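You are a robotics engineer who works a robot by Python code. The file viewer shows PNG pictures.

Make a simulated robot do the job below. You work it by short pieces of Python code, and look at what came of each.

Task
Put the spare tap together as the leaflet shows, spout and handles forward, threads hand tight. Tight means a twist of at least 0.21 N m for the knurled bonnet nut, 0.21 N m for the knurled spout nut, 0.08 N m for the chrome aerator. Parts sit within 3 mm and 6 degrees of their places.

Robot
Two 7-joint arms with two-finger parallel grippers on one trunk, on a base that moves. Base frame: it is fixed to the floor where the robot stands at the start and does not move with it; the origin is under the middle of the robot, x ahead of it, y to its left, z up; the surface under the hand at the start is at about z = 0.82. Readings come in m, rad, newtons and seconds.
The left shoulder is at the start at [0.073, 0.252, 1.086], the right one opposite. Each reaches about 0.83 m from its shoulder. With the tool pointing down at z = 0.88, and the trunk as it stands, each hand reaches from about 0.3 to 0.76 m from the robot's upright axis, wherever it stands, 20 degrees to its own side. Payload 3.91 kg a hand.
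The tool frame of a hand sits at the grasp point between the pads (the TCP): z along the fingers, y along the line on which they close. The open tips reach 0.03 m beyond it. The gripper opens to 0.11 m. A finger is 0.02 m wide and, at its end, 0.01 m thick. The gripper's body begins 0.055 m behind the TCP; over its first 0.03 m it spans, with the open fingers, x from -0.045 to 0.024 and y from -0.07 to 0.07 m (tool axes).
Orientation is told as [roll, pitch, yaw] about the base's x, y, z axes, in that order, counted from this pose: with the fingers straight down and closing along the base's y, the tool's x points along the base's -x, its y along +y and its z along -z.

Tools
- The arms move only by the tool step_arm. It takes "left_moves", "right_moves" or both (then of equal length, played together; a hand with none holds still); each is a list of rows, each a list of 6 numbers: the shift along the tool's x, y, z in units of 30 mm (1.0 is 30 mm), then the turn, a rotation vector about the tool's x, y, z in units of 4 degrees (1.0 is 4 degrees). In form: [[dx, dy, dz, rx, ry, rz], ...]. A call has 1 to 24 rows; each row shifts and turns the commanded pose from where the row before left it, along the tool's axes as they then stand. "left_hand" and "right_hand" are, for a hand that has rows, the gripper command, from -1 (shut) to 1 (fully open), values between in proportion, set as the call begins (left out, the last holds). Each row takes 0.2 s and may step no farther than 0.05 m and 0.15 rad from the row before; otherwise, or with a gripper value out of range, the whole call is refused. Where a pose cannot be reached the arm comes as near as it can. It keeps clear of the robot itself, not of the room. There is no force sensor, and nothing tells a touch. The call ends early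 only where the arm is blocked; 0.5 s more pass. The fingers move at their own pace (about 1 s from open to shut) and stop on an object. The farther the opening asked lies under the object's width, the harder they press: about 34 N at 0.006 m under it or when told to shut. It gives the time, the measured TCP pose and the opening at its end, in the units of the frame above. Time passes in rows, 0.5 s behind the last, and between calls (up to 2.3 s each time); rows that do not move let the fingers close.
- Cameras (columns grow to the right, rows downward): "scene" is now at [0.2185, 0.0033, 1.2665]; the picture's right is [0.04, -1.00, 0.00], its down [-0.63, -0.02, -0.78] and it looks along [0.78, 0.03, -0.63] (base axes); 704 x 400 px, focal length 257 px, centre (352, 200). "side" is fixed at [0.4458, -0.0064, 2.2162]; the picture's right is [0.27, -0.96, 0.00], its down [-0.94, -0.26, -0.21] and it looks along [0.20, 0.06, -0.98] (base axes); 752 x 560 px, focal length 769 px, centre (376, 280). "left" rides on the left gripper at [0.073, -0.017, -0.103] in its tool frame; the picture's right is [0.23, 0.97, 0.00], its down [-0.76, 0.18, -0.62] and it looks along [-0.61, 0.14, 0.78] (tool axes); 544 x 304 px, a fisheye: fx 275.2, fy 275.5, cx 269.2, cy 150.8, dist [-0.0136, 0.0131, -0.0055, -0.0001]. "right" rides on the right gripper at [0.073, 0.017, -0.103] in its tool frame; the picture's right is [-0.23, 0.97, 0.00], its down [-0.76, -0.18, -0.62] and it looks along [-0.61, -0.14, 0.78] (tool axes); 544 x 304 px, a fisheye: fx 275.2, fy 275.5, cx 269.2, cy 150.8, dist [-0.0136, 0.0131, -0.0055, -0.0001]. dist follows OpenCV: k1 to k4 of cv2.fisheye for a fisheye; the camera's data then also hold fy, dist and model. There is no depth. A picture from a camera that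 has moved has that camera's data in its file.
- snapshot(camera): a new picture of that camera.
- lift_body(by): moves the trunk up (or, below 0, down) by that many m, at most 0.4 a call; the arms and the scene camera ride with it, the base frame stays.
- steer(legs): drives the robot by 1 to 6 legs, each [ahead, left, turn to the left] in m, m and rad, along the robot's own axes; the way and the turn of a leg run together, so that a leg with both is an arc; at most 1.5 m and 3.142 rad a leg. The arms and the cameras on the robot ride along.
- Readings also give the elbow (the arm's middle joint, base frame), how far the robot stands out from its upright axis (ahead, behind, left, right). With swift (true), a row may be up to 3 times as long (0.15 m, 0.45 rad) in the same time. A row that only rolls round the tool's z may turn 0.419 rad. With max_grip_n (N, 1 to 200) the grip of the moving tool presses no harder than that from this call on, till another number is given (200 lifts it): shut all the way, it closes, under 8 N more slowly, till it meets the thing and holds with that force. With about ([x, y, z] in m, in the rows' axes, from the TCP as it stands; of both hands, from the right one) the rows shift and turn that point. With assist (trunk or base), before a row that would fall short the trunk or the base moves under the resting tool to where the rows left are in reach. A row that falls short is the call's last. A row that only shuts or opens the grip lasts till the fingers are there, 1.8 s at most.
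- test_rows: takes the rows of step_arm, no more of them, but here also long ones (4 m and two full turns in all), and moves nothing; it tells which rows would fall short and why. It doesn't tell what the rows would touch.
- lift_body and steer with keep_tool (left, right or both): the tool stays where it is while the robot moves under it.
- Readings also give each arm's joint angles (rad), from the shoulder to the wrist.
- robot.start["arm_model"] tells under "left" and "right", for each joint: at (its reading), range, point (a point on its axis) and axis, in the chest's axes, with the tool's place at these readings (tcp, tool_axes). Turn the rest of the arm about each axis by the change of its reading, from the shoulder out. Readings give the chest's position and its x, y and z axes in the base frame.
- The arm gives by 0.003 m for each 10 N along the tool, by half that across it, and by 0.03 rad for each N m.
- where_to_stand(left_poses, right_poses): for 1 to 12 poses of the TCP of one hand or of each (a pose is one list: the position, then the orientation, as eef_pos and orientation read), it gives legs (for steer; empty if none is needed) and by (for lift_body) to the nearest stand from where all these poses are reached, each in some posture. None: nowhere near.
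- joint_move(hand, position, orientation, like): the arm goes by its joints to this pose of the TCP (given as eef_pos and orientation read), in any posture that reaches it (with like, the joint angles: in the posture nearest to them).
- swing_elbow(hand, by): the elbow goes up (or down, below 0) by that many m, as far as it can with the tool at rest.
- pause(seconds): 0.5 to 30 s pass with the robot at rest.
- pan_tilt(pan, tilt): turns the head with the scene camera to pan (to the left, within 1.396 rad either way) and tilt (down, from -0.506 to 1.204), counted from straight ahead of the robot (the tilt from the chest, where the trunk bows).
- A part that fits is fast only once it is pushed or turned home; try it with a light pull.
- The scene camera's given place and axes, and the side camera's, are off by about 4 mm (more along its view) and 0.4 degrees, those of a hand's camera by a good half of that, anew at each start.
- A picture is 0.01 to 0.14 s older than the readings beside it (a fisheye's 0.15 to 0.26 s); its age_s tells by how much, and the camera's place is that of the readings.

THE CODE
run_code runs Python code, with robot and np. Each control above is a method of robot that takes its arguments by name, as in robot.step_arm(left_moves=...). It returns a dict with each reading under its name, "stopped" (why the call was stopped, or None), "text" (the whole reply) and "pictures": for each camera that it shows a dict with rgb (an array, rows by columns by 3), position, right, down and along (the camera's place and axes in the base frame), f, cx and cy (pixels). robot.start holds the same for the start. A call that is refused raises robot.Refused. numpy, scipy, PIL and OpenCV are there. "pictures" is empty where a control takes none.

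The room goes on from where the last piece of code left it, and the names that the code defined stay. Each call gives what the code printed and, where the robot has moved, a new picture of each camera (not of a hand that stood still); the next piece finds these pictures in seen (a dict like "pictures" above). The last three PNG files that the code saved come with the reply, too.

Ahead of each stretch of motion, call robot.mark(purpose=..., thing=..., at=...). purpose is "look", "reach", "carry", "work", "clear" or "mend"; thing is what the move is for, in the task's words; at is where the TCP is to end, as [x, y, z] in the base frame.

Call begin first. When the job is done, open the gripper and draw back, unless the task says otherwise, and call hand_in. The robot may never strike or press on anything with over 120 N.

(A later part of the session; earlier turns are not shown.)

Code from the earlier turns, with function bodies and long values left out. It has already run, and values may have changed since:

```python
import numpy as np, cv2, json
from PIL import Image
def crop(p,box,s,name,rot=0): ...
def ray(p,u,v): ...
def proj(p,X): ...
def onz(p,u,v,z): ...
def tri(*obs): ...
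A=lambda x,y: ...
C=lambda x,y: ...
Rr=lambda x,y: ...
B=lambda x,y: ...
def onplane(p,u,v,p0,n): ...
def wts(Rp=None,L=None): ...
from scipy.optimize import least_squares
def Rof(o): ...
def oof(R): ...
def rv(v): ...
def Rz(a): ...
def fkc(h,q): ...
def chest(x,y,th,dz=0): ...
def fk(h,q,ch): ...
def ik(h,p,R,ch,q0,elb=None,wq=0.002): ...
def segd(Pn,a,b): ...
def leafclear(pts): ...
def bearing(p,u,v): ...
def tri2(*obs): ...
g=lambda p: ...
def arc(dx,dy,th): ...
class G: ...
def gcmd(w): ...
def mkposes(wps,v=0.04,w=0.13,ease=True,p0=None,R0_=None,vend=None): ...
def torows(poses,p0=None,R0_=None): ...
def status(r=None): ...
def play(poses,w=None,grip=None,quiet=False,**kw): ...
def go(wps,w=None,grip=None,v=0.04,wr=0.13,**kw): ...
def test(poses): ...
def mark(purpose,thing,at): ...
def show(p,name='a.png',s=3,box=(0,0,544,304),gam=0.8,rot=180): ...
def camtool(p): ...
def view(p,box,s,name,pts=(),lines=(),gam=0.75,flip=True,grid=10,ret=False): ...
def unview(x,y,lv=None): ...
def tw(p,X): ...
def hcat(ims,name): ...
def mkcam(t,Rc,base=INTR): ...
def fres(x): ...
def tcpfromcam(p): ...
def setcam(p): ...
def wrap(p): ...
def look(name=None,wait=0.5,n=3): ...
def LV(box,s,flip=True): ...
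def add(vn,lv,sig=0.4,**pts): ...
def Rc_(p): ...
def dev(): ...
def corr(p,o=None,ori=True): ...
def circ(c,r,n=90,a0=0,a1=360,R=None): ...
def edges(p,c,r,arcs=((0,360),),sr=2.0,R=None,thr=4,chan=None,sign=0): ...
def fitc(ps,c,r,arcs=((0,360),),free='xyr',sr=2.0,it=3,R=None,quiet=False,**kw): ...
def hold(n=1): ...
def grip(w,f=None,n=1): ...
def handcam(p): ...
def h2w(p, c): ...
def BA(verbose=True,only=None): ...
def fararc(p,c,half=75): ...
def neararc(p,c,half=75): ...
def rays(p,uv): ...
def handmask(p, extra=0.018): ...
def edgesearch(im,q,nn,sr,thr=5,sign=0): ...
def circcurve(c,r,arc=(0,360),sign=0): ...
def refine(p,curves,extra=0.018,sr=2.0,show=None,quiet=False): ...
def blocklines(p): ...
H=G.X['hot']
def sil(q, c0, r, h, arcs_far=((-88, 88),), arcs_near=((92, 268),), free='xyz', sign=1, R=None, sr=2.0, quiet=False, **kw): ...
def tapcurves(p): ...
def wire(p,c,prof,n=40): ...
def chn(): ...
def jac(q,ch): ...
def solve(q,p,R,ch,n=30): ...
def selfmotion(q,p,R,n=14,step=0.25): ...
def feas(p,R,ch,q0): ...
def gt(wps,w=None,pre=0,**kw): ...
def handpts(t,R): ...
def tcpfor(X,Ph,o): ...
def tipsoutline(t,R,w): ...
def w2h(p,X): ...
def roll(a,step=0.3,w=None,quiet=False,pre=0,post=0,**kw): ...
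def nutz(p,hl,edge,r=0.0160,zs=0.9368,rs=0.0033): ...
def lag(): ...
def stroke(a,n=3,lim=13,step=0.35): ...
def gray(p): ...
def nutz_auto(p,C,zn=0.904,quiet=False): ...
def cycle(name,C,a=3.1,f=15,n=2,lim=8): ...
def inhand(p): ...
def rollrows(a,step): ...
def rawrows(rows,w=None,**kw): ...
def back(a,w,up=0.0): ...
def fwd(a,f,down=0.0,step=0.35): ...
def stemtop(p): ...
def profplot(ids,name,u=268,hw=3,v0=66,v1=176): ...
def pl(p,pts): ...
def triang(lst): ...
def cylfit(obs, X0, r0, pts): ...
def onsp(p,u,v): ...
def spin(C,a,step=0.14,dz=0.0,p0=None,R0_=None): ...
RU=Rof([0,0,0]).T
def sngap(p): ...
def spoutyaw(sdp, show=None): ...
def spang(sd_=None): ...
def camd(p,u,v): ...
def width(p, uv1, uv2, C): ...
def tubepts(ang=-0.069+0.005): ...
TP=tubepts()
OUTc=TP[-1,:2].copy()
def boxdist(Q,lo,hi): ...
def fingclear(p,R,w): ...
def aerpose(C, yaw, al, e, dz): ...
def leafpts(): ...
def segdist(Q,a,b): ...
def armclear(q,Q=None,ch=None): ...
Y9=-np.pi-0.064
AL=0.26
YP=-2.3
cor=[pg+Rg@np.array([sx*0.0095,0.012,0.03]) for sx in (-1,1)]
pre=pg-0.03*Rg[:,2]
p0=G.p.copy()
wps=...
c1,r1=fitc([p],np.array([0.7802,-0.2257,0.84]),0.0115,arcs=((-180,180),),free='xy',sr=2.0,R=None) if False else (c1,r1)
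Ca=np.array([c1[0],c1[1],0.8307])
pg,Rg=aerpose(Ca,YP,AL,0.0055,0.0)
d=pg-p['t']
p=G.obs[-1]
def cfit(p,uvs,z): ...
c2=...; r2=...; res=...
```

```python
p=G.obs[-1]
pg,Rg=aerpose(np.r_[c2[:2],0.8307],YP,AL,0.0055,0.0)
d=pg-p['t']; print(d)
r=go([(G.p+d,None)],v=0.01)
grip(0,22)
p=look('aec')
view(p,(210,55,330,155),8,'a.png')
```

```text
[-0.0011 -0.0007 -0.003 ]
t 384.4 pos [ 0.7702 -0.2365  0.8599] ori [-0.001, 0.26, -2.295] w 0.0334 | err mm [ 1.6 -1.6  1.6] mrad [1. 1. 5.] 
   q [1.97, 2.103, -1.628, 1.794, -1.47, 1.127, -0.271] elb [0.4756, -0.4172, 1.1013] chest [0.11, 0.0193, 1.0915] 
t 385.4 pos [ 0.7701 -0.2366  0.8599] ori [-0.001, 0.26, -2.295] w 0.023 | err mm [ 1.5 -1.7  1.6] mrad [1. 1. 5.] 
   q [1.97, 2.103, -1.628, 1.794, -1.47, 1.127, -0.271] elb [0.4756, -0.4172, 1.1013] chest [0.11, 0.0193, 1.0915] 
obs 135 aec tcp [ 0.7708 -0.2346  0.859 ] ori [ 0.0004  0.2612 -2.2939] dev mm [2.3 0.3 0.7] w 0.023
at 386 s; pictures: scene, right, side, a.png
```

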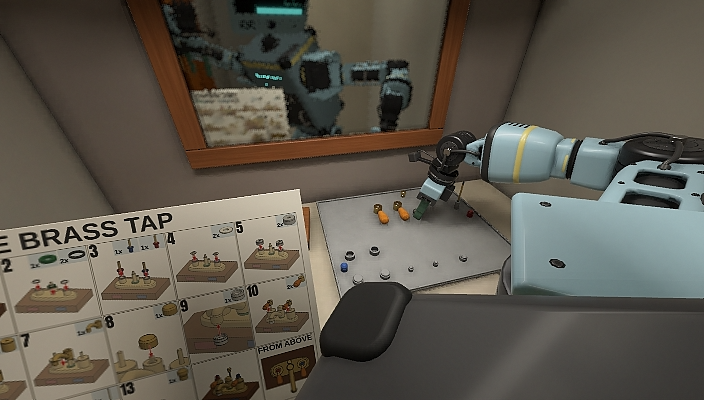

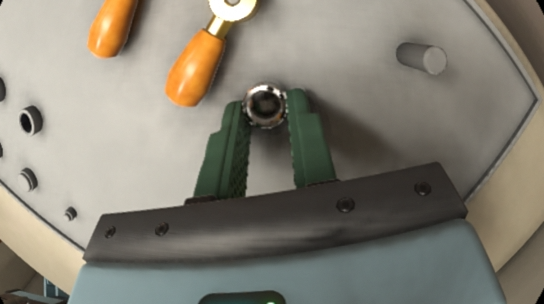

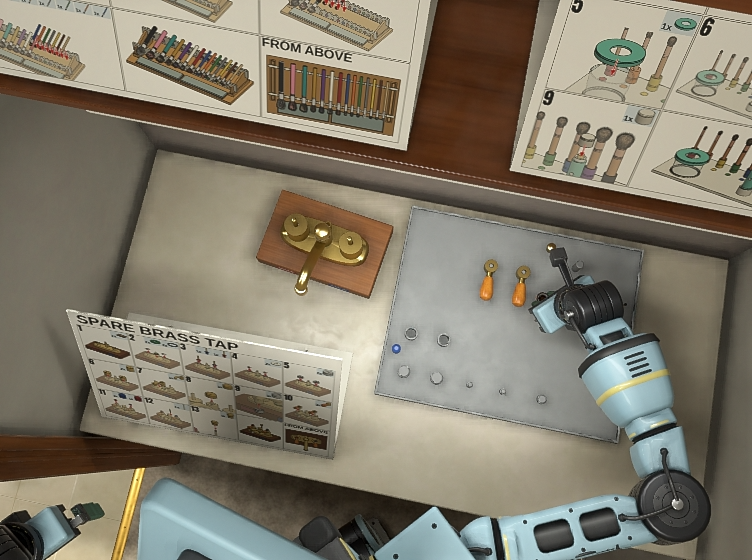

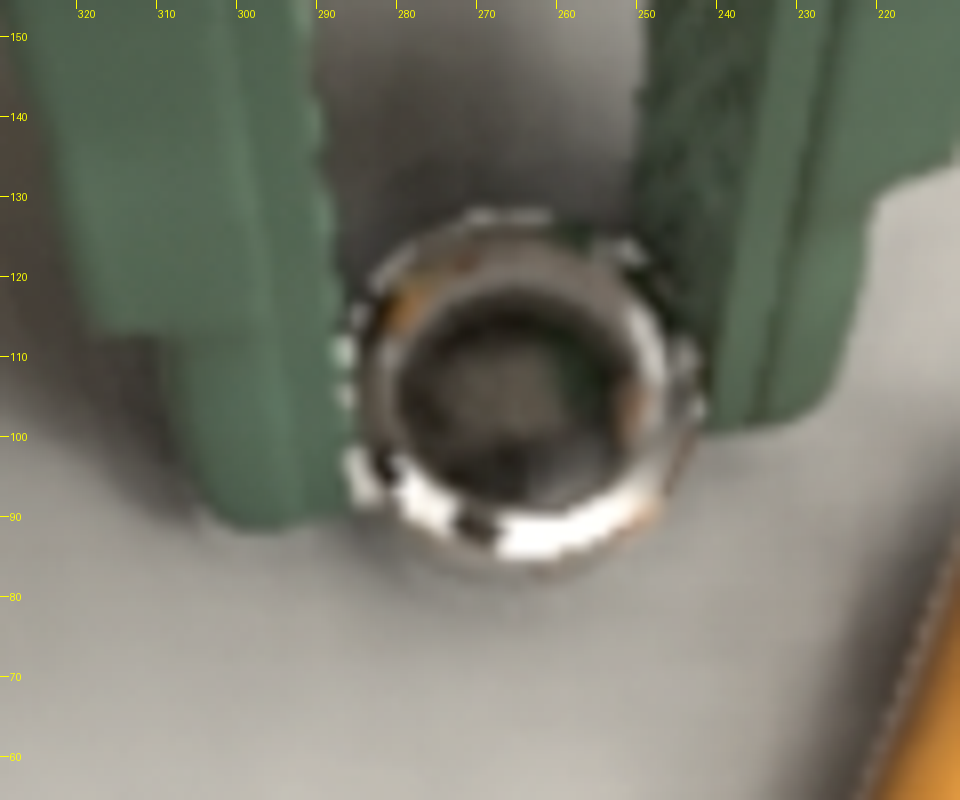

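```python
p=G.obs[-1]
rim=[(266,128.4),(279,124),(286.5,113),(287,104),(283,94),(275,87.3),(262,84.6),(251,88),(244.5,96),(241.8,106),(244,117),(250,124.3)]
for z in (0.838,0.840,0.842,0.844):
    c2,r2,res=cfit(p,rim,z); print(z,np.round(c2,4),round(2000*r2,2),np.round(w2h(p,c2)*1000,1))
c2,r2,res=cfit(p,rim,0.8405)
ca=w2h(p,c2); print(ca)
def aer_at(X,th,al=AL):
    o=[0,al,Y9+th]; return (tcpfor(np.array(X),ca,o),o)
TH0=np.radians(-35)
dout=np.array([np.cos(np.radians(141)),np.sin(np.radians(141)),0])
O3=np.r_[OUTc,0]
ZA=0.8985
p0=G.p.copy()
wps=[(p0+[0,0,0.04],None),
     aer_at([0.735,-0.06,0.955],np.radians(22),0.2),
     aer_at([0.675,0.14,0.972],np.radians(-18),0.1),
     aer_at(O3+0.028*dout+[0,0,0.955],TH0,0.08),
     aer_at(O3+0.028*dout+[0,0,0.905],TH0,0.15),
     aer_at(O3+0.020*dout+[0,0,ZA],TH0,0.2),
     aer_at(O3+[0,0,ZA],TH0,AL)]
ps=mkposes(wps,0.035,0.13); print(len(ps))
q=np.array(G.r['right_joint angles']); chx=chn()
for p_,R_ in ps:
    q,e_,pts=solve(q,p_,R_,chx,n=40)
    X=p_+R_@(RU@ca)
    dt=np.linalg.norm(TP-(X-[0,0,0.007]),axis=1).min()
    print(np.round(X,3),np.round(q,2),armclear(q),round(fingclear(p_,R_,0.023)*1000,1),round(dt*1000))
test(ps)
```

```text
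0.838 [ 0.7781 -0.2257  0.838 ] 24.73 [ -5.6  -0.4 -23.3]
0.84 [ 0.7786 -0.2256  0.84  ] 24.38 [ -6.6  -0.2 -21.5]
0.842 [ 0.7792 -0.2254  0.842 ] 24.04 [ -7.6   0.1 -19.7]
0.844 [ 0.7797 -0.2252  0.844 ] 23.69 [ -8.6   0.4 -17.9]
[-0.0069 -0.0001 -0.021 ]
20
[ 0.777 -0.226  0.858] [ 1.97  2.12 -1.57  1.81 -1.46  1.18 -0.26] [333. 363. 351. 355. 362. 355. 224.] 360.8 414
[ 0.777 -0.226  0.884] [ 1.96  2.13 -1.5   1.82 -1.45  1.25 -0.23] [326. 362. 348. 352. 361. 354. 224.] 361.9 412
[ 0.774 -0.214  0.902] [ 1.94  2.12 -1.43  1.85 -1.47  1.3  -0.08] [310. 356. 331. 334. 349. 338. 224.] 348.4 400
[ 0.768 -0.189  0.919] [ 1.92  2.08 -1.35  1.91 -1.49  1.35  0.11] [282. 334. 301. 303. 326. 309. 224.] 322.3 375
[ 0.76  -0.155  0.933] [ 1.9   2.02 -1.28  1.98 -1.51  1.41  0.33] [246. 305. 264. 264. 296. 273. 224.] 288.8 342
[ 0.75  -0.117  0.943] [ 1.88  1.94 -1.2   2.03 -1.54  1.49  0.56] [202. 275. 224. 224. 263. 234. 224.] 253.1 306
[ 0.74  -0.081  0.951] [ 1.87  1.84 -1.14  2.06 -1.57  1.57  0.77] [159. 247. 187. 187. 230. 199. 224.] 219.8 270
[ 0.732 -0.049  0.957] [ 1.86  1.73 -1.09  2.07 -1.59  1.65  0.97] [126. 227. 157. 158. 201. 170. 224.] 192.9 240
[ 0.724 -0.019  0.961] [ 1.87  1.62 -1.06  2.06 -1.6   1.73  1.17] [100. 211. 131. 134. 174. 147. 223.] 168.8 210
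[0.715 0.012 0.964] [ 1.88  1.5  -1.04  2.04 -1.61  1.8   1.35] [ 87. 197. 108. 114. 148. 127. 217.] 144.5 180
[0.707 0.043 0.968] [ 1.9   1.38 -1.03  2.   -1.62  1.87  1.53] [ 85. 185.  90. 101. 123. 113. 206.] 113.8 150
[0.697 0.074 0.97 ] [ 1.92  1.27 -1.03  1.96 -1.63  1.93  1.7 ] [ 75. 175.  79.  93. 102. 101. 192.] 85.2 120
[0.687 0.105 0.971] [ 1.94  1.16 -1.04  1.9  -1.64  1.97  1.86] [ 57. 158.  75.  91.  87.  90. 174.] 59.2 92
[0.677 0.135 0.972] [ 1.95  1.05 -1.06  1.84 -1.65  2.    2.01] [ 44. 143.  70.  88.  78.  80. 154.] 36.3 66
[0.663 0.17  0.97 ] [ 1.97  0.94 -1.08  1.78 -1.66  2.01  2.17] [ 32. 127.  58.  79.  67.  67. 130.] 23.0 43
[0.648 0.202 0.962] [ 1.97  0.84 -1.1   1.71 -1.69  2.    2.33] [ 19. 108.  51.  70.  57.  54. 105.] 26.6 39
[0.644 0.209 0.945] [ 1.94  0.82 -1.12  1.71 -1.71  1.99  2.41] [ 21.  96.  46.  56.  51.  47. 100.] 22.5 34
[0.644 0.209 0.908] [ 1.89  0.82 -1.16  1.73 -1.78  1.95  2.42] [ 27.  87.  37.  40.  36.  38. 101.] 19.4 32
[0.655 0.2   0.898] [ 1.89  0.83 -1.2   1.73 -1.84  1.97  2.41] [ 26.  87.  41.  38.  34.  35. 102.] 9.3 29
[0.666 0.192 0.898] [ 1.9   0.84 -1.22  1.73 -1.87  1.98  2.39] [ 25.  93.  47.  42.  38.  39. 106.] 2.2 26
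every row is in reach
at 386 s; pictures: scene, side
```

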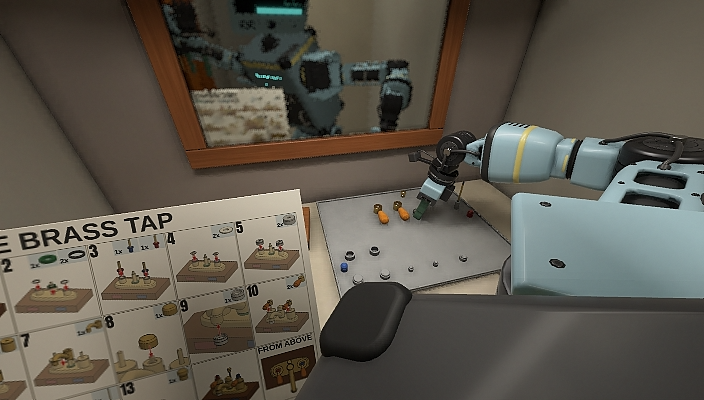

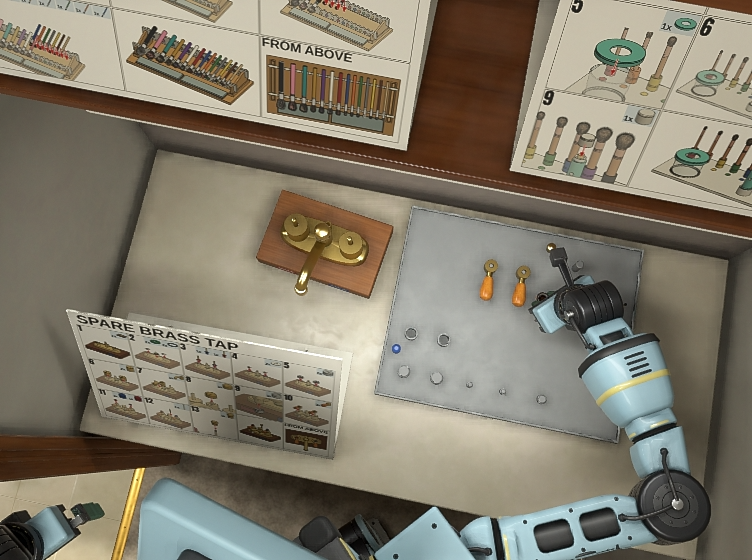

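```python
ca=np.array([-0.0071,0.0,-0.0206])
ZA=0.897
mark('carry','aerator',list(aer_at(O3+[0,0,0.906],TH0)[0]))
p0=G.p.copy()
wps=[(p0+[0,0,0.04],None),
     aer_at([0.735,-0.06,0.955],np.radians(22),0.2),
     aer_at([0.675,0.14,0.968],np.radians(-18),0.1),
     aer_at(O3+0.029*dout+[0,0,0.95],TH0,0.09),
     aer_at(O3+0.027*dout+[0,0,ZA],TH0,0.2)]
r=gt(wps,v=0.035)
p=look('aed')
refine(p,tapcurves(p),extra=0.03)
print(p['t'],p['tr'],h2w(p,ca))
view(p,(190,20,350,160),6,'a.png',lines=wire(p,O3,[(0.909,0.0105),(0.926,0.0105)]))
```

```text
t 390.1 pos [0.6368 0.2139 0.9168] ori [-0.003, 0.2, 2.47] w 0.023 | err mm [ 0.4 -1.5  1. ] mrad [ 2. -2.  4.] 
   q [2.115, 0.843, -1.531, 1.735, -1.686, 1.772, 2.463] elb [0.6485, -0.0656, 1.0912] chest [0.1093, 0.0189, 1.0956] 
obs 136 aed tcp [0.637  0.2148 0.916 ] ori [-0.0029  0.1975  2.4718] dev mm [ 0.6 -0.7  0.2] w 0.023
  refine [-0.1 -0.2 -0.3 -0.3  0.5 -0.3] n 32 med 0.04 bias [(0, 31, 0.01), (1, 1, 0.67)]
[0.637  0.2148 0.916 ] [0.6369 0.2145 0.9158] [0.6455 0.2077 0.897 ]
at 391 s; pictures: scene, right, side, a.png
```

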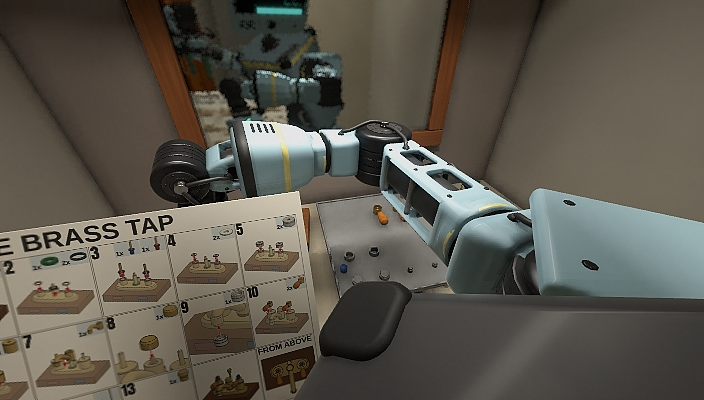

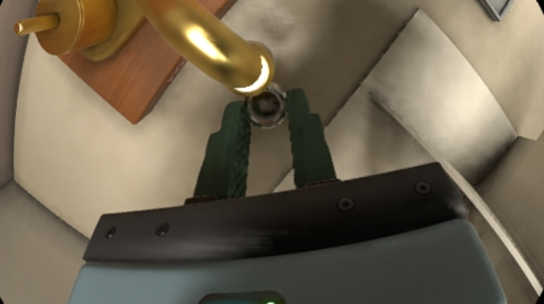

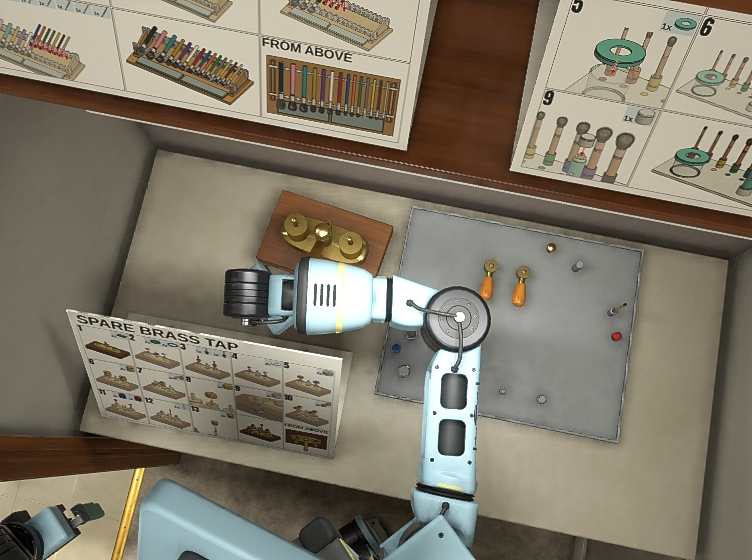

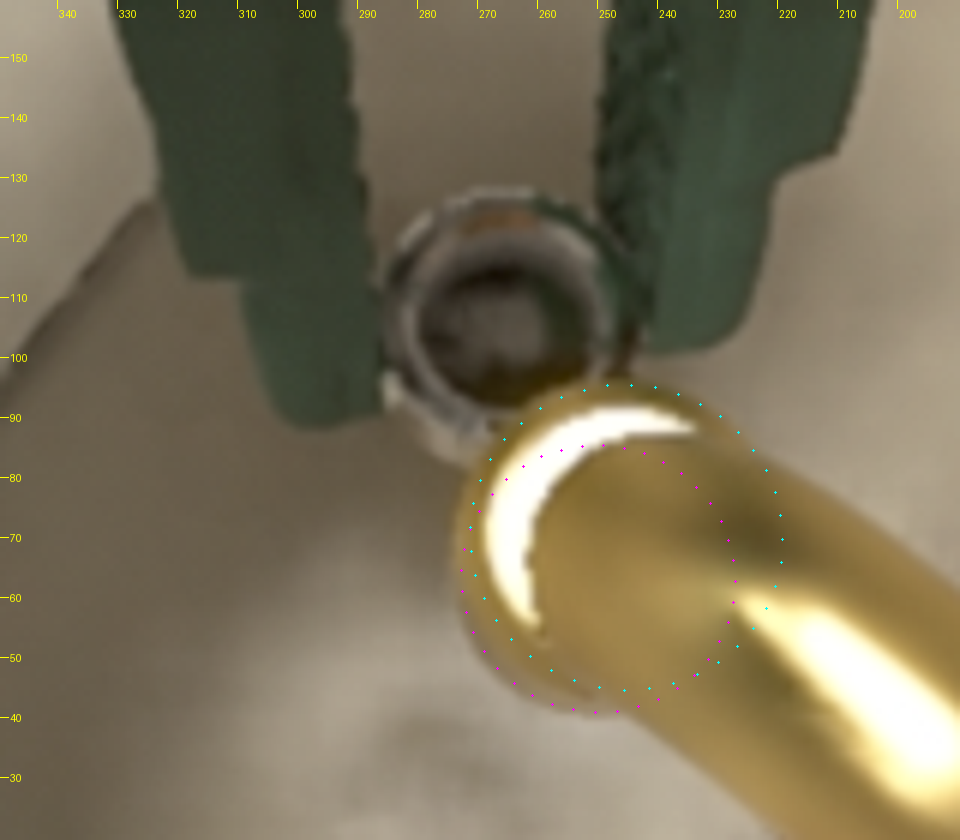

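```python
def cylfit2(p,top,bot,zt,zb,r=None):
    def f(x):
        rr=x[2] if r is None else r
        return [(np.linalg.norm(onz(p,u,v,zt)[:2]-x[:2])-rr)*1000 for u,v in top]+[(np.linalg.norm(onz(p,u,v,zb)[:2]-x[:2])-rr)*1000 for u,v in bot]+([0] if r is None else [(x[2]-r)*1e3])
    s=least_squares(f,np.r_[OUTc,0.0107],x_scale=1e-3); return s.x,np.round(s.fun,2)
p=G.obs[-1]
top=[(246,96.5),(256,94.8),(236,94.7),(228,89.5),(265,88.5),(271,79)]
bot=[(273.7,63),(272,53.5),(266.5,46),(259,41.7),(250,40.1)]
for zt,zb in ((0.926,0.909),(0.925,0.909),(0.924,0.908)):
    print(zt,zb,cylfit2(p,top,bot,zt,zb))
# triangulate collar bottom from earlier side views
for i,bt in ((118,[(112,59),(111,50),(106,43.5),(96,40),(88,42)]),):
    for z in (0.907,0.909,0.911):
        print(i,z,cfit(G.obs[i],bt,z)[:2])
```

```text
0.926 0.909 (array([0.6658, 0.1914, 0.0109]), array([ 0.04,  0.1 ,  0.07, -0.09, -0.08, -0.1 , -0.11,  0.11,  0.13, -0.02, -0.07,  0.  ]))
0.925 0.909 (array([0.6658, 0.1916, 0.0111]), array([ 0.06,  0.11,  0.08, -0.1 , -0.08, -0.13, -0.13,  0.13,  0.16, -0.  , -0.1 ,  0.  ]))
0.924 0.908 (array([0.6658, 0.1919, 0.0112]), array([ 0.06,  0.11,  0.08, -0.1 , -0.08, -0.13, -0.13,  0.14,  0.17, -0.  , -0.11,  0.  ]))
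118 0.907 (array([0.6653, 0.1925, 0.907 ]), np.float64(0.010345706716430945))
118 0.909 (array([0.6664, 0.1937, 0.909 ]), np.float64(0.010197489986299343))
118 0.911 (array([0.6675, 0.1949, 0.911 ]), np.float64(0.010049273256217739))
at 391 s; pictures: none, as the robot has not moved
```

```python
p=G.obs[-1]
devp=p['tr']-G.p; print(devp)
tgt,o=aer_at([0.6658,0.1915,0.8975],TH0)
r=gt([(tgt-devp,o)],v=0.008,wr=0.03)
p=look('aee')
refine(p,tapcurves(p),extra=0.03)
print(p['t'],p['tr'],h2w(p,ca))
view(p,(210,55,330,165),8,'a.png',lines=wire(p,np.array([0.6658,0.1915,0]),[(0.909,0.0109),(0.926,0.0109)]))
```

```text
[ 0.0005 -0.0009 -0.    ]
t 392.1 pos [0.6573 0.1968 0.917 ] ori [-0.001, 0.254, 2.471] w 0.023 | err mm [ 1.5 -3.2  1.4] mrad [4. 4. 5.] 
   q [2.122, 0.876, -1.545, 1.733, -1.724, 1.799, 2.419] elb [0.6485, -0.0808, 1.0904] chest [0.1093, 0.0189, 1.0956] 
obs 137 aee tcp [0.6562 0.1987 0.9159] ori [-0.0012  0.254   2.4729] dev mm [ 0.3 -1.3  0.3] w 0.023
  refine [ 0.9 -0.6  0.3 -0.3 -1.2 -1.1] n 33 med 0.08 bias [(0, 25, 0.03), (1, 8, -0.37)]
[0.6562 0.1987 0.9159] [0.6571 0.1981 0.9162] [0.6665 0.1906 0.8981]
at 393 s; pictures: scene, right, side, a.png
```

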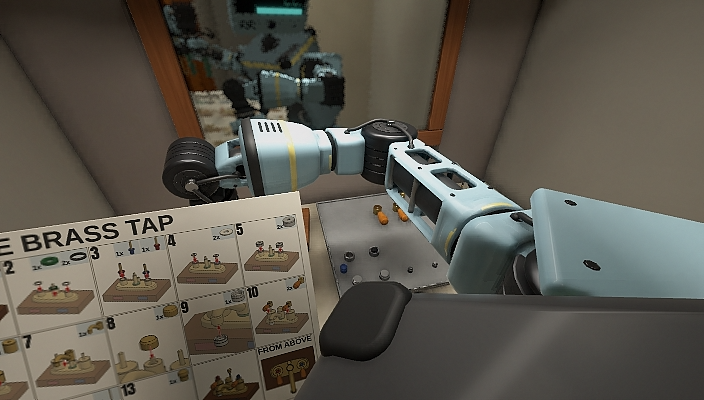

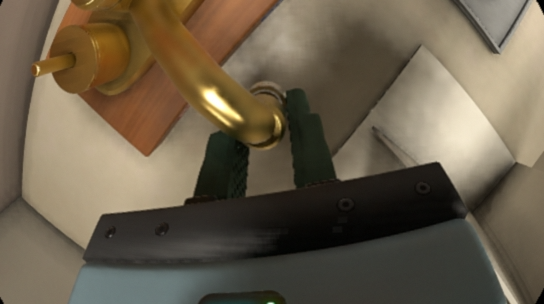

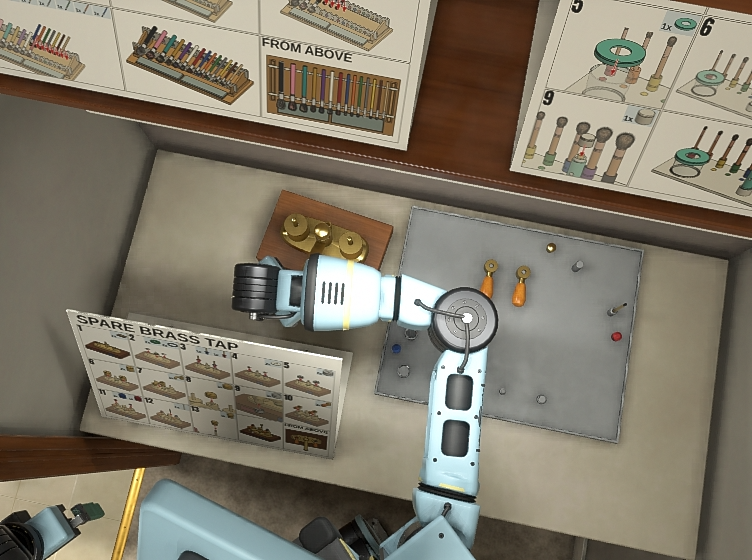

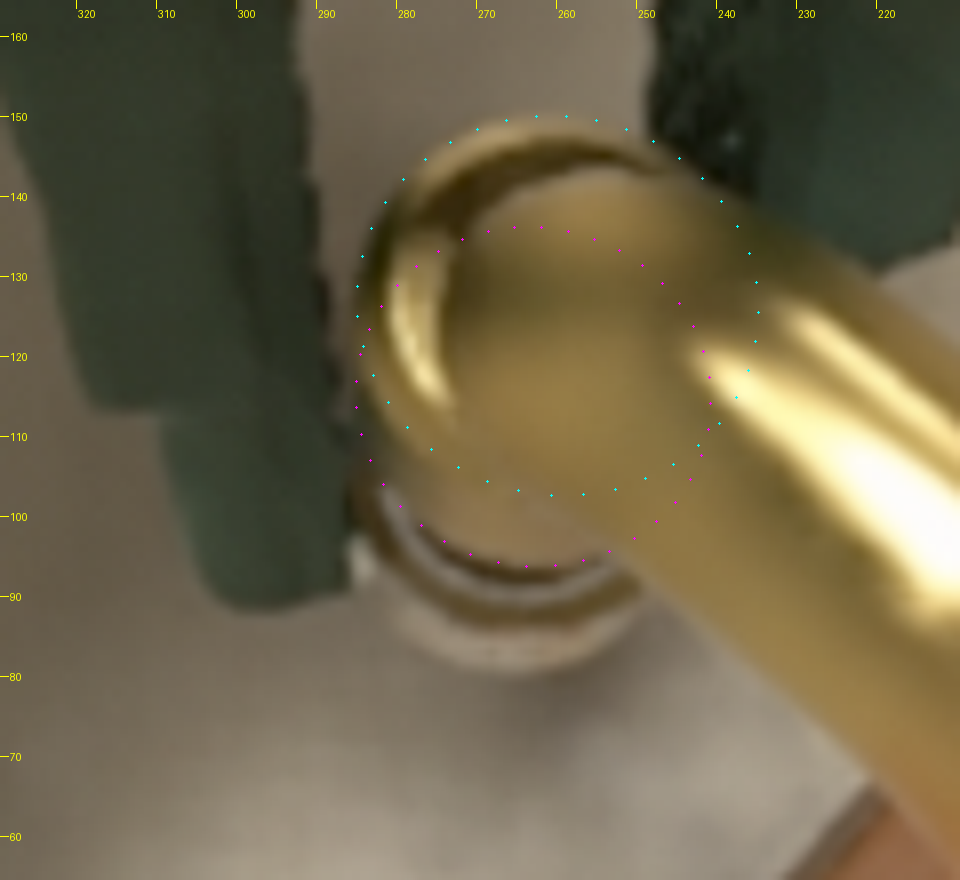

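```python
p0=G.p.copy()
r=go([(p0+[-0.0007,0.0009,0.002],None),(p0+[-0.0007,0.0009,0.0065],None)],v=0.003)
p=look('aef')
refine(p,tapcurves(p),extra=0.03)
print(G.p,p['t'],p['tr'],h2w(p,ca))
view(p,(210,55,330,165),8,'a.png',lines=wire(p,np.array([0.6658,0.1915,0]),[(0.909,0.0109),(0.926,0.0109)]))
```

```text
t 393.6 pos [0.655  0.1997 0.9239] ori [-0.001, 0.254, 2.473] w 0.023 | err mm [-0.1 -1.2  1.8] mrad [4. 4. 7.] 
   q [2.133, 0.871, -1.538, 1.733, -1.714, 1.813, 2.421] elb [0.6525, -0.0784, 1.0906] chest [0.1093, 0.0189, 1.0956] 
obs 138 aef tcp [0.6536 0.1991 0.9229] ori [-0.0008  0.2556  2.4717] dev mm [-1.6 -1.8  0.8] w 0.023
  refine [ 0.   0.5  0.4  0.6 -0.2  0.2] n 26 med 0.05 bias [(0, 26, -0.03)]
[0.6551 0.2009 0.9221] [0.6536 0.1991 0.9229] [0.6536 0.1996 0.9233] [0.6631 0.1921 0.9051]
at 394 s; pictures: scene, right, side, a.png
```

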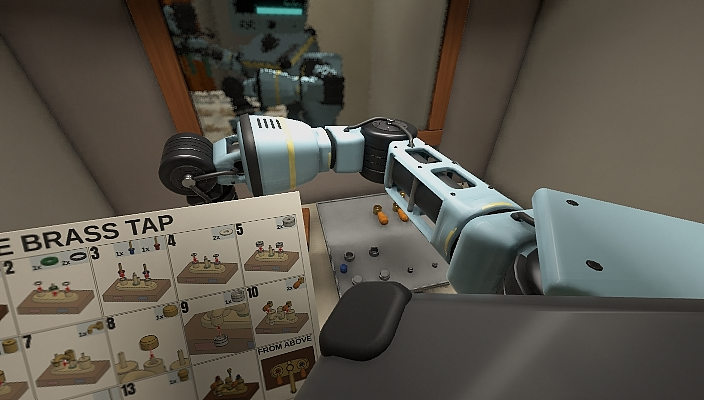

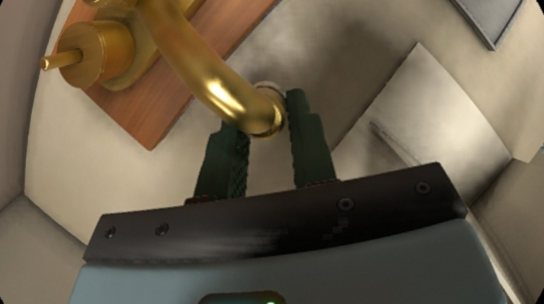

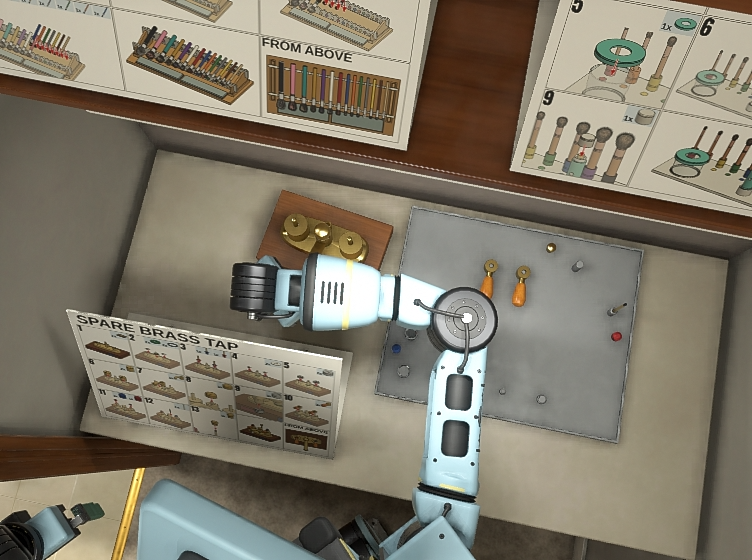

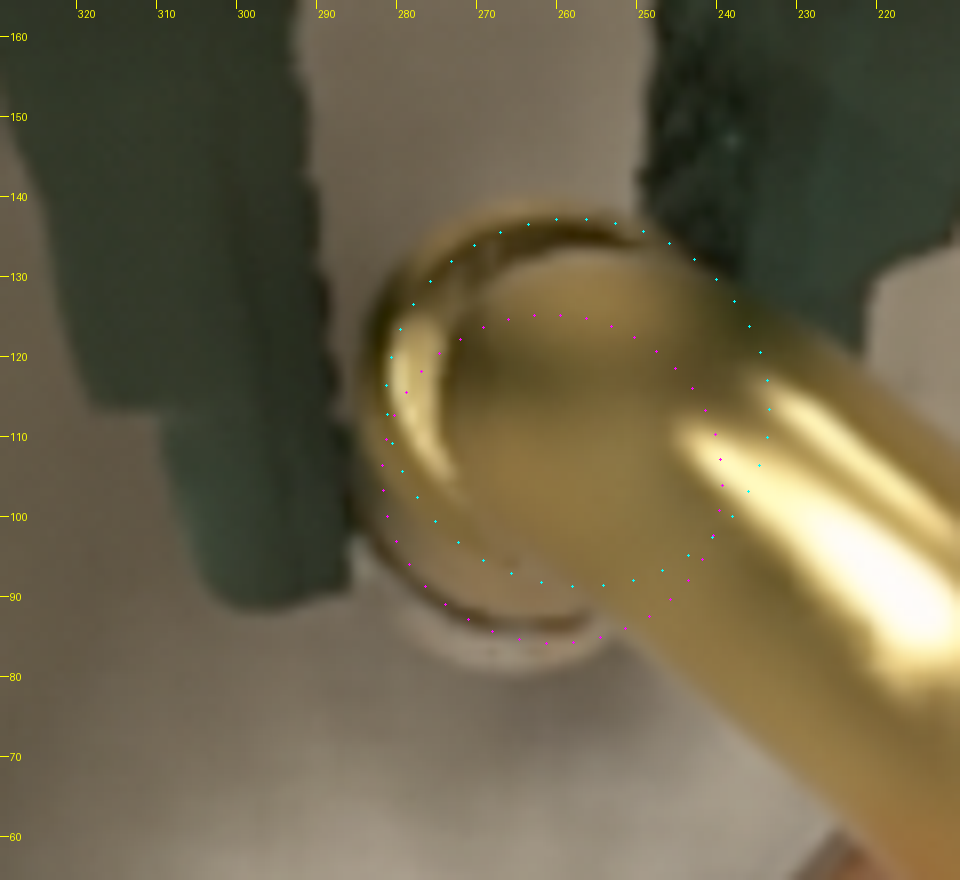

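```python
def collar(p,c0=None,zt=0.926,zb=0.909,r=0.0109,show=None):
    # automatic silhouette fit of the collar; returns offset collar - aerator rim
    c0=np.array(c0 if c0 is not None else OUTc,float)
    return c0
p=G.obs[-1]
top=[(261,139.4),(271,136.9),(279,130),(283.8,120),(252,138)]
bot=[(264,87.4),(273,89.6),(280.5,96),(257,88.2)]
x,res=cylfit2(p,top,bot,0.926,0.909,0.0109); print(x,res, h2w(p,ca), (x[:2]-h2w(p,ca)[:2])*1000)
view(p,(210,55,330,165),8,'a.png',lines=wire(p,np.array([x[0],x[1],0]),[(0.909,0.0109),(0.926,0.0109)])+wire(p,np.r_[h2w(p,ca)[:2],0],[(h2w(p,ca)[2],0.012)]))
```

```text
[0.6641 0.1918 0.0109] [-0.21 -0.22 -0.28  0.13 -0.19 -0.33 -0.05  0.12 -0.44  0.  ] [0.6631 0.1921 0.9051] [ 1.0041 -0.2909]
at 394 s; pictures: a.png
```

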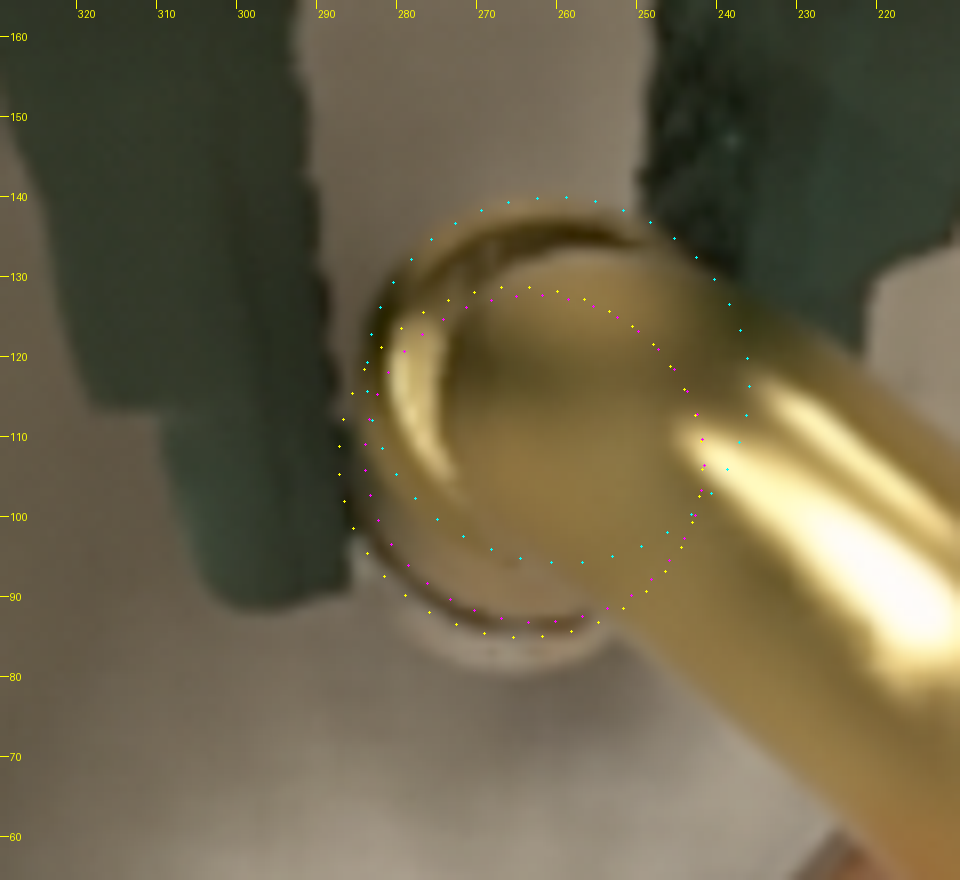

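```python
p0=G.p.copy()
r=go([(p0+[0.0008,-0.0002,0.0005],None),(p0+[0.0008,-0.0002,0.0035],None)],v=0.002)
p=look('aeg')
print(G.p,p['t'],h2w(p,ca))
a=view(G.obs[-2],(230,70,300,150),8,'a.png',ret=True,grid=5)
b=view(p,(230,70,300,150),8,'a.png',ret=True,grid=5)
hcat([a,b],'a.png')
```

```text
t 395.2 pos [0.6556 0.199  0.9275] ori [-0.001, 0.254, 2.473] w 0.023 | err mm [-0.3 -1.7  1.9] mrad [4. 4. 7.] 
   q [2.138, 0.873, -1.534, 1.73, -1.712, 1.819, 2.416] elb [0.6517, -0.0784, 1.0922] chest [0.1093, 0.0188, 1.0956] 
obs 139 aeg tcp [0.6567 0.199  0.9263] ori [0.     0.2553 2.4705] dev mm [ 0.8 -1.8  0.7] w 0.023
[0.6559 0.2007 0.9256] [0.6567 0.199  0.9263] [0.6662 0.1915 0.9082]
at 396 s; pictures: scene, right, side, a.png
```

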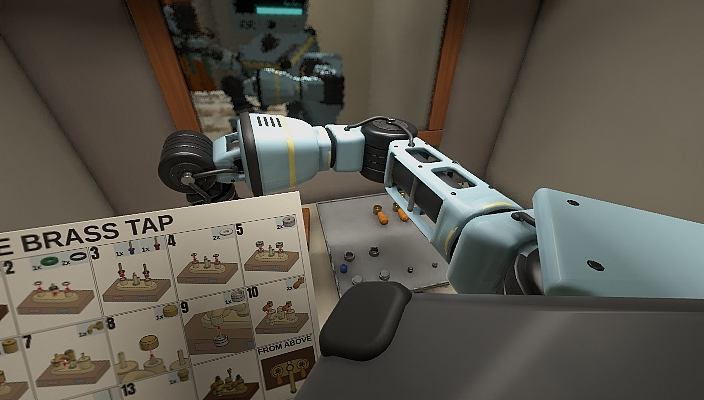

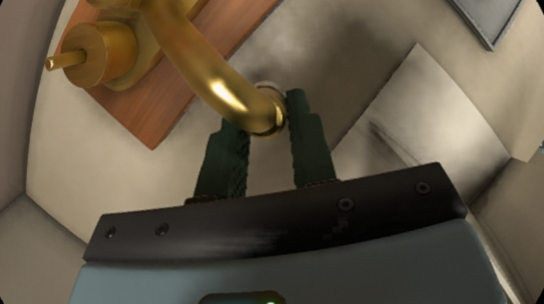

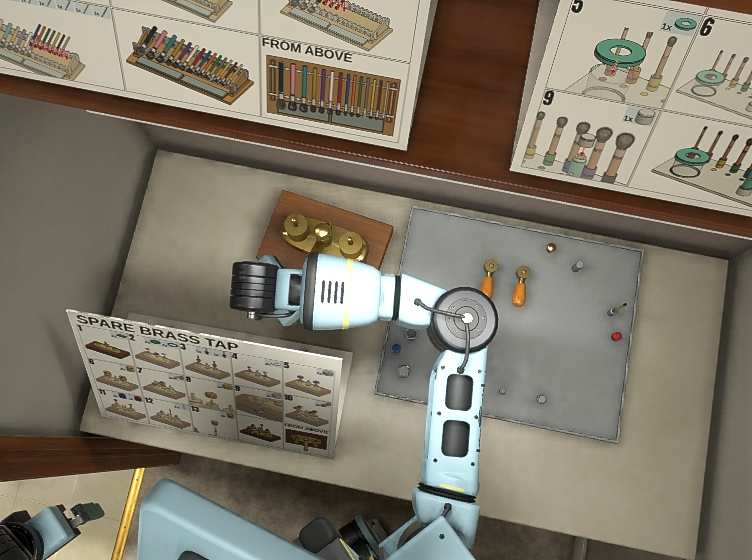

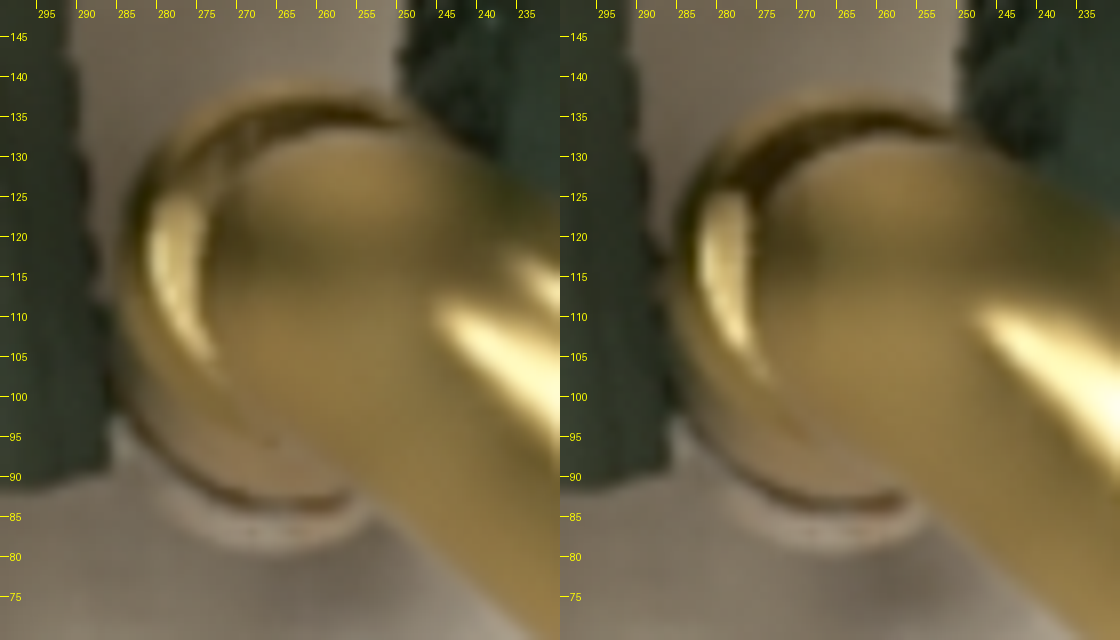

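```python
p0=G.p.copy()
r=go([(p0+[0,0,0.003],None)],v=0.002)
p=look('aeh')
print(G.p,p['t'],h2w(p,ca))
a=view(G.obs[-2],(230,70,300,150),8,'a.png',ret=True,grid=5)
b=view(p,(230,70,300,150),8,'a.png',ret=True,grid=5)
hcat([a,b],'a.png')
```

```text
t 396.8 pos [0.6555 0.1992 0.9317] ori [0.001, 0.254, 2.471] w 0.023 | err mm [-0.4 -1.5  3.1] mrad [3. 5. 4.] 
   q [2.142, 0.873, -1.531, 1.728, -1.707, 1.826, 2.416] elb [0.6489, -0.08, 1.0967] chest [0.1093, 0.0188, 1.0956] 
obs 140 aeh tcp [0.6561 0.1988 0.9298] ori [-0.0019  0.2593  2.4713] dev mm [ 0.2 -1.9  1.2] w 0.023
[0.6559 0.2007 0.9286] [0.6561 0.1988 0.9298] [0.6656 0.1913 0.9117]
at 397 s; pictures: scene, right, side, a.png
```

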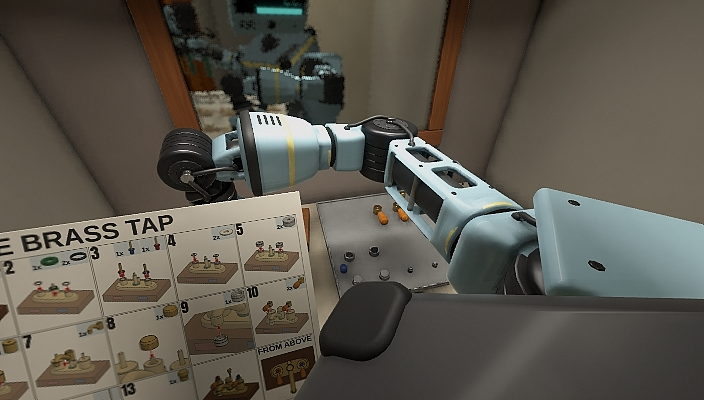

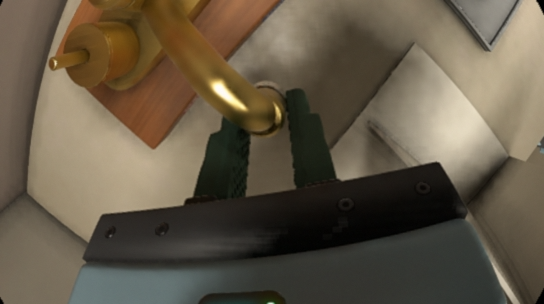

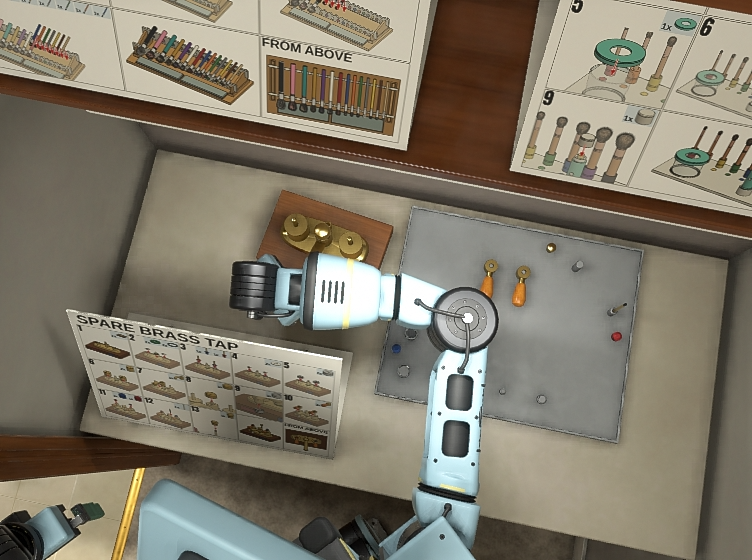

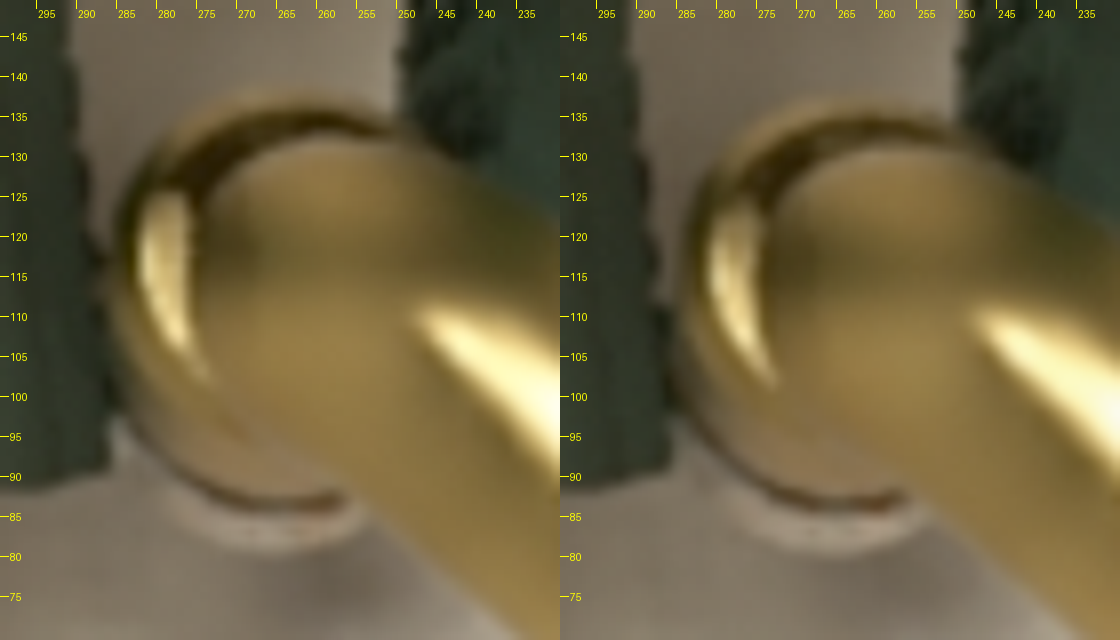

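```python
def shift(pa,pb,box,sr=8):
    a=cv2.resize(gray(pa).astype(np.float32),None,fx=4,fy=4,interpolation=cv2.INTER_CUBIC); b=cv2.resize(gray(pb).astype(np.float32),None,fx=4,fy=4,interpolation=cv2.INTER_CUBIC)
    x0,y0,x1,y1=[4*v for v in box]; s=4*sr
    ya=max(0,y0-s); xa=max(0,x0-s)
    m=cv2.matchTemplate(b[ya:y1+s,xa:x1+s],a[y0:y1,x0:x1],cv2.TM_CCOEFF_NORMED)
    _,mx,_,l=cv2.minMaxLoc(m); return (l[0]+xa-x0)/4,(l[1]+ya-y0)/4,round(mx,2)
feats={'stemtip':((38,54,62,78),np.r_[H[:2],0.9375]),'blockNL':((140,138,165,158),np.array(G.X['blockNL'])),'sheet':((405,35,432,58),None),'tray':((480,35,505,58),None),'collar':((250,108,286,143),None),'tubeedge':((170,55,200,100),None),'hub':((118,0,160,40),None)}
for a_,b_ in ((137,138),(138,139),(139,140)):
    print(a_,b_,np.round((G.obs[b_]['t']-G.obs[a_]['t'])*1000,1))
    for k,(bx,X) in feats.items(): 
        if k=='collar' and a_==137: bx=(250,119,286,154)
        print('   ',k,shift(G.obs[a_],G.obs[b_],bx,sr=12))
ims=[Image.fromarray(G.obs[i]['rgb'][0:170,20:320]).resize((1200,680),Image.LANCZOS) for i in (138,140)]
im=Image.new('RGB',(1200,1360)); im.paste(ims[0],(0,0)); im.paste(ims[1],(0,680)); im.save('a.png')
```

```text
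137 138 [-2.6  0.4  7. ]
    stemtip (7.75, -5.25, 0.83)
    blockNL (3.25, -5.5, 1.0)
    sheet (-3.5, -3.0, 0.98)
    tray (-4.75, -2.5, 0.99)
    collar (0.0, -9.25, 0.92)
    tubeedge (5.5, -6.75, 0.96)
    hub (6.0, 0.0, 0.92)
138 139 [ 3.2 -0.1  3.4]
    stemtip (4.25, 0.0, 0.9)
    blockNL (2.0, -0.75, 1.0)
    sheet (-1.25, 0.75, 0.98)
    tray (-1.75, 0.5, 0.99)
    collar (1.25, -1.0, 0.95)
    tubeedge (2.75, -1.25, 0.95)
    hub (3.25, 1.0, 0.98)
139 140 [-0.6 -0.2  3.5]
    stemtip (3.25, -0.5, 0.89)
    blockNL (1.25, -1.25, 1.0)
    sheet (-2.0, 0.25, 0.98)
    tray (-2.5, -0.25, 0.99)
    collar (-1.0, -1.0, 0.97)
    tubeedge (0.75, -0.75, 0.93)
    hub (2.25, 1.0, 0.98)
at 397 s; pictures: a.png
```

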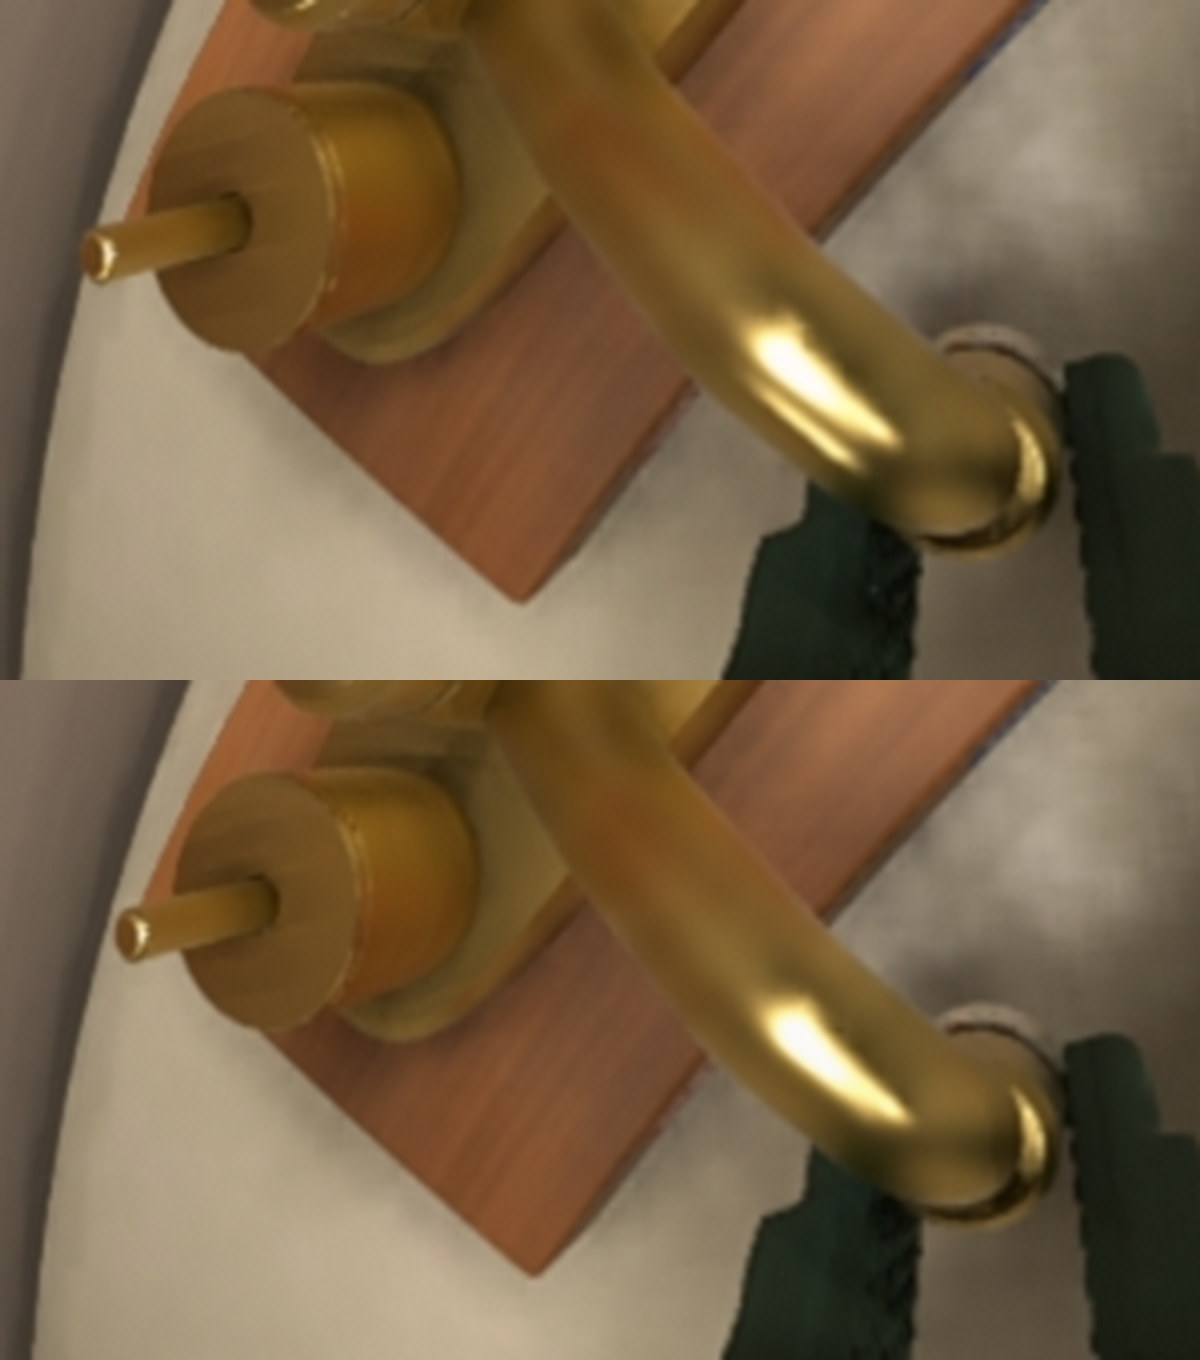

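```python
import inspect
status()
print(len(G.obs), ca, AL, TH0, Y9)
```

```text
t 397.3 pos [0.6553 0.1992 0.9317] ori [-0.002, 0.26, 2.471] w 0.023 | err mm [-0.6 -1.5  3.1] mrad [ 2. -1.  5.] 
   q [2.143, 0.871, -1.532, 1.731, -1.71, 1.827, 2.417] elb [0.6489, -0.08, 1.0967] chest [0.1093, 0.0188, 1.0956] 
141 [-0.0071  0.     -0.0206] 0.26 -0.6108652381980153 -3.205592653589793
at 397 s; pictures: none, as the robot has not moved
```

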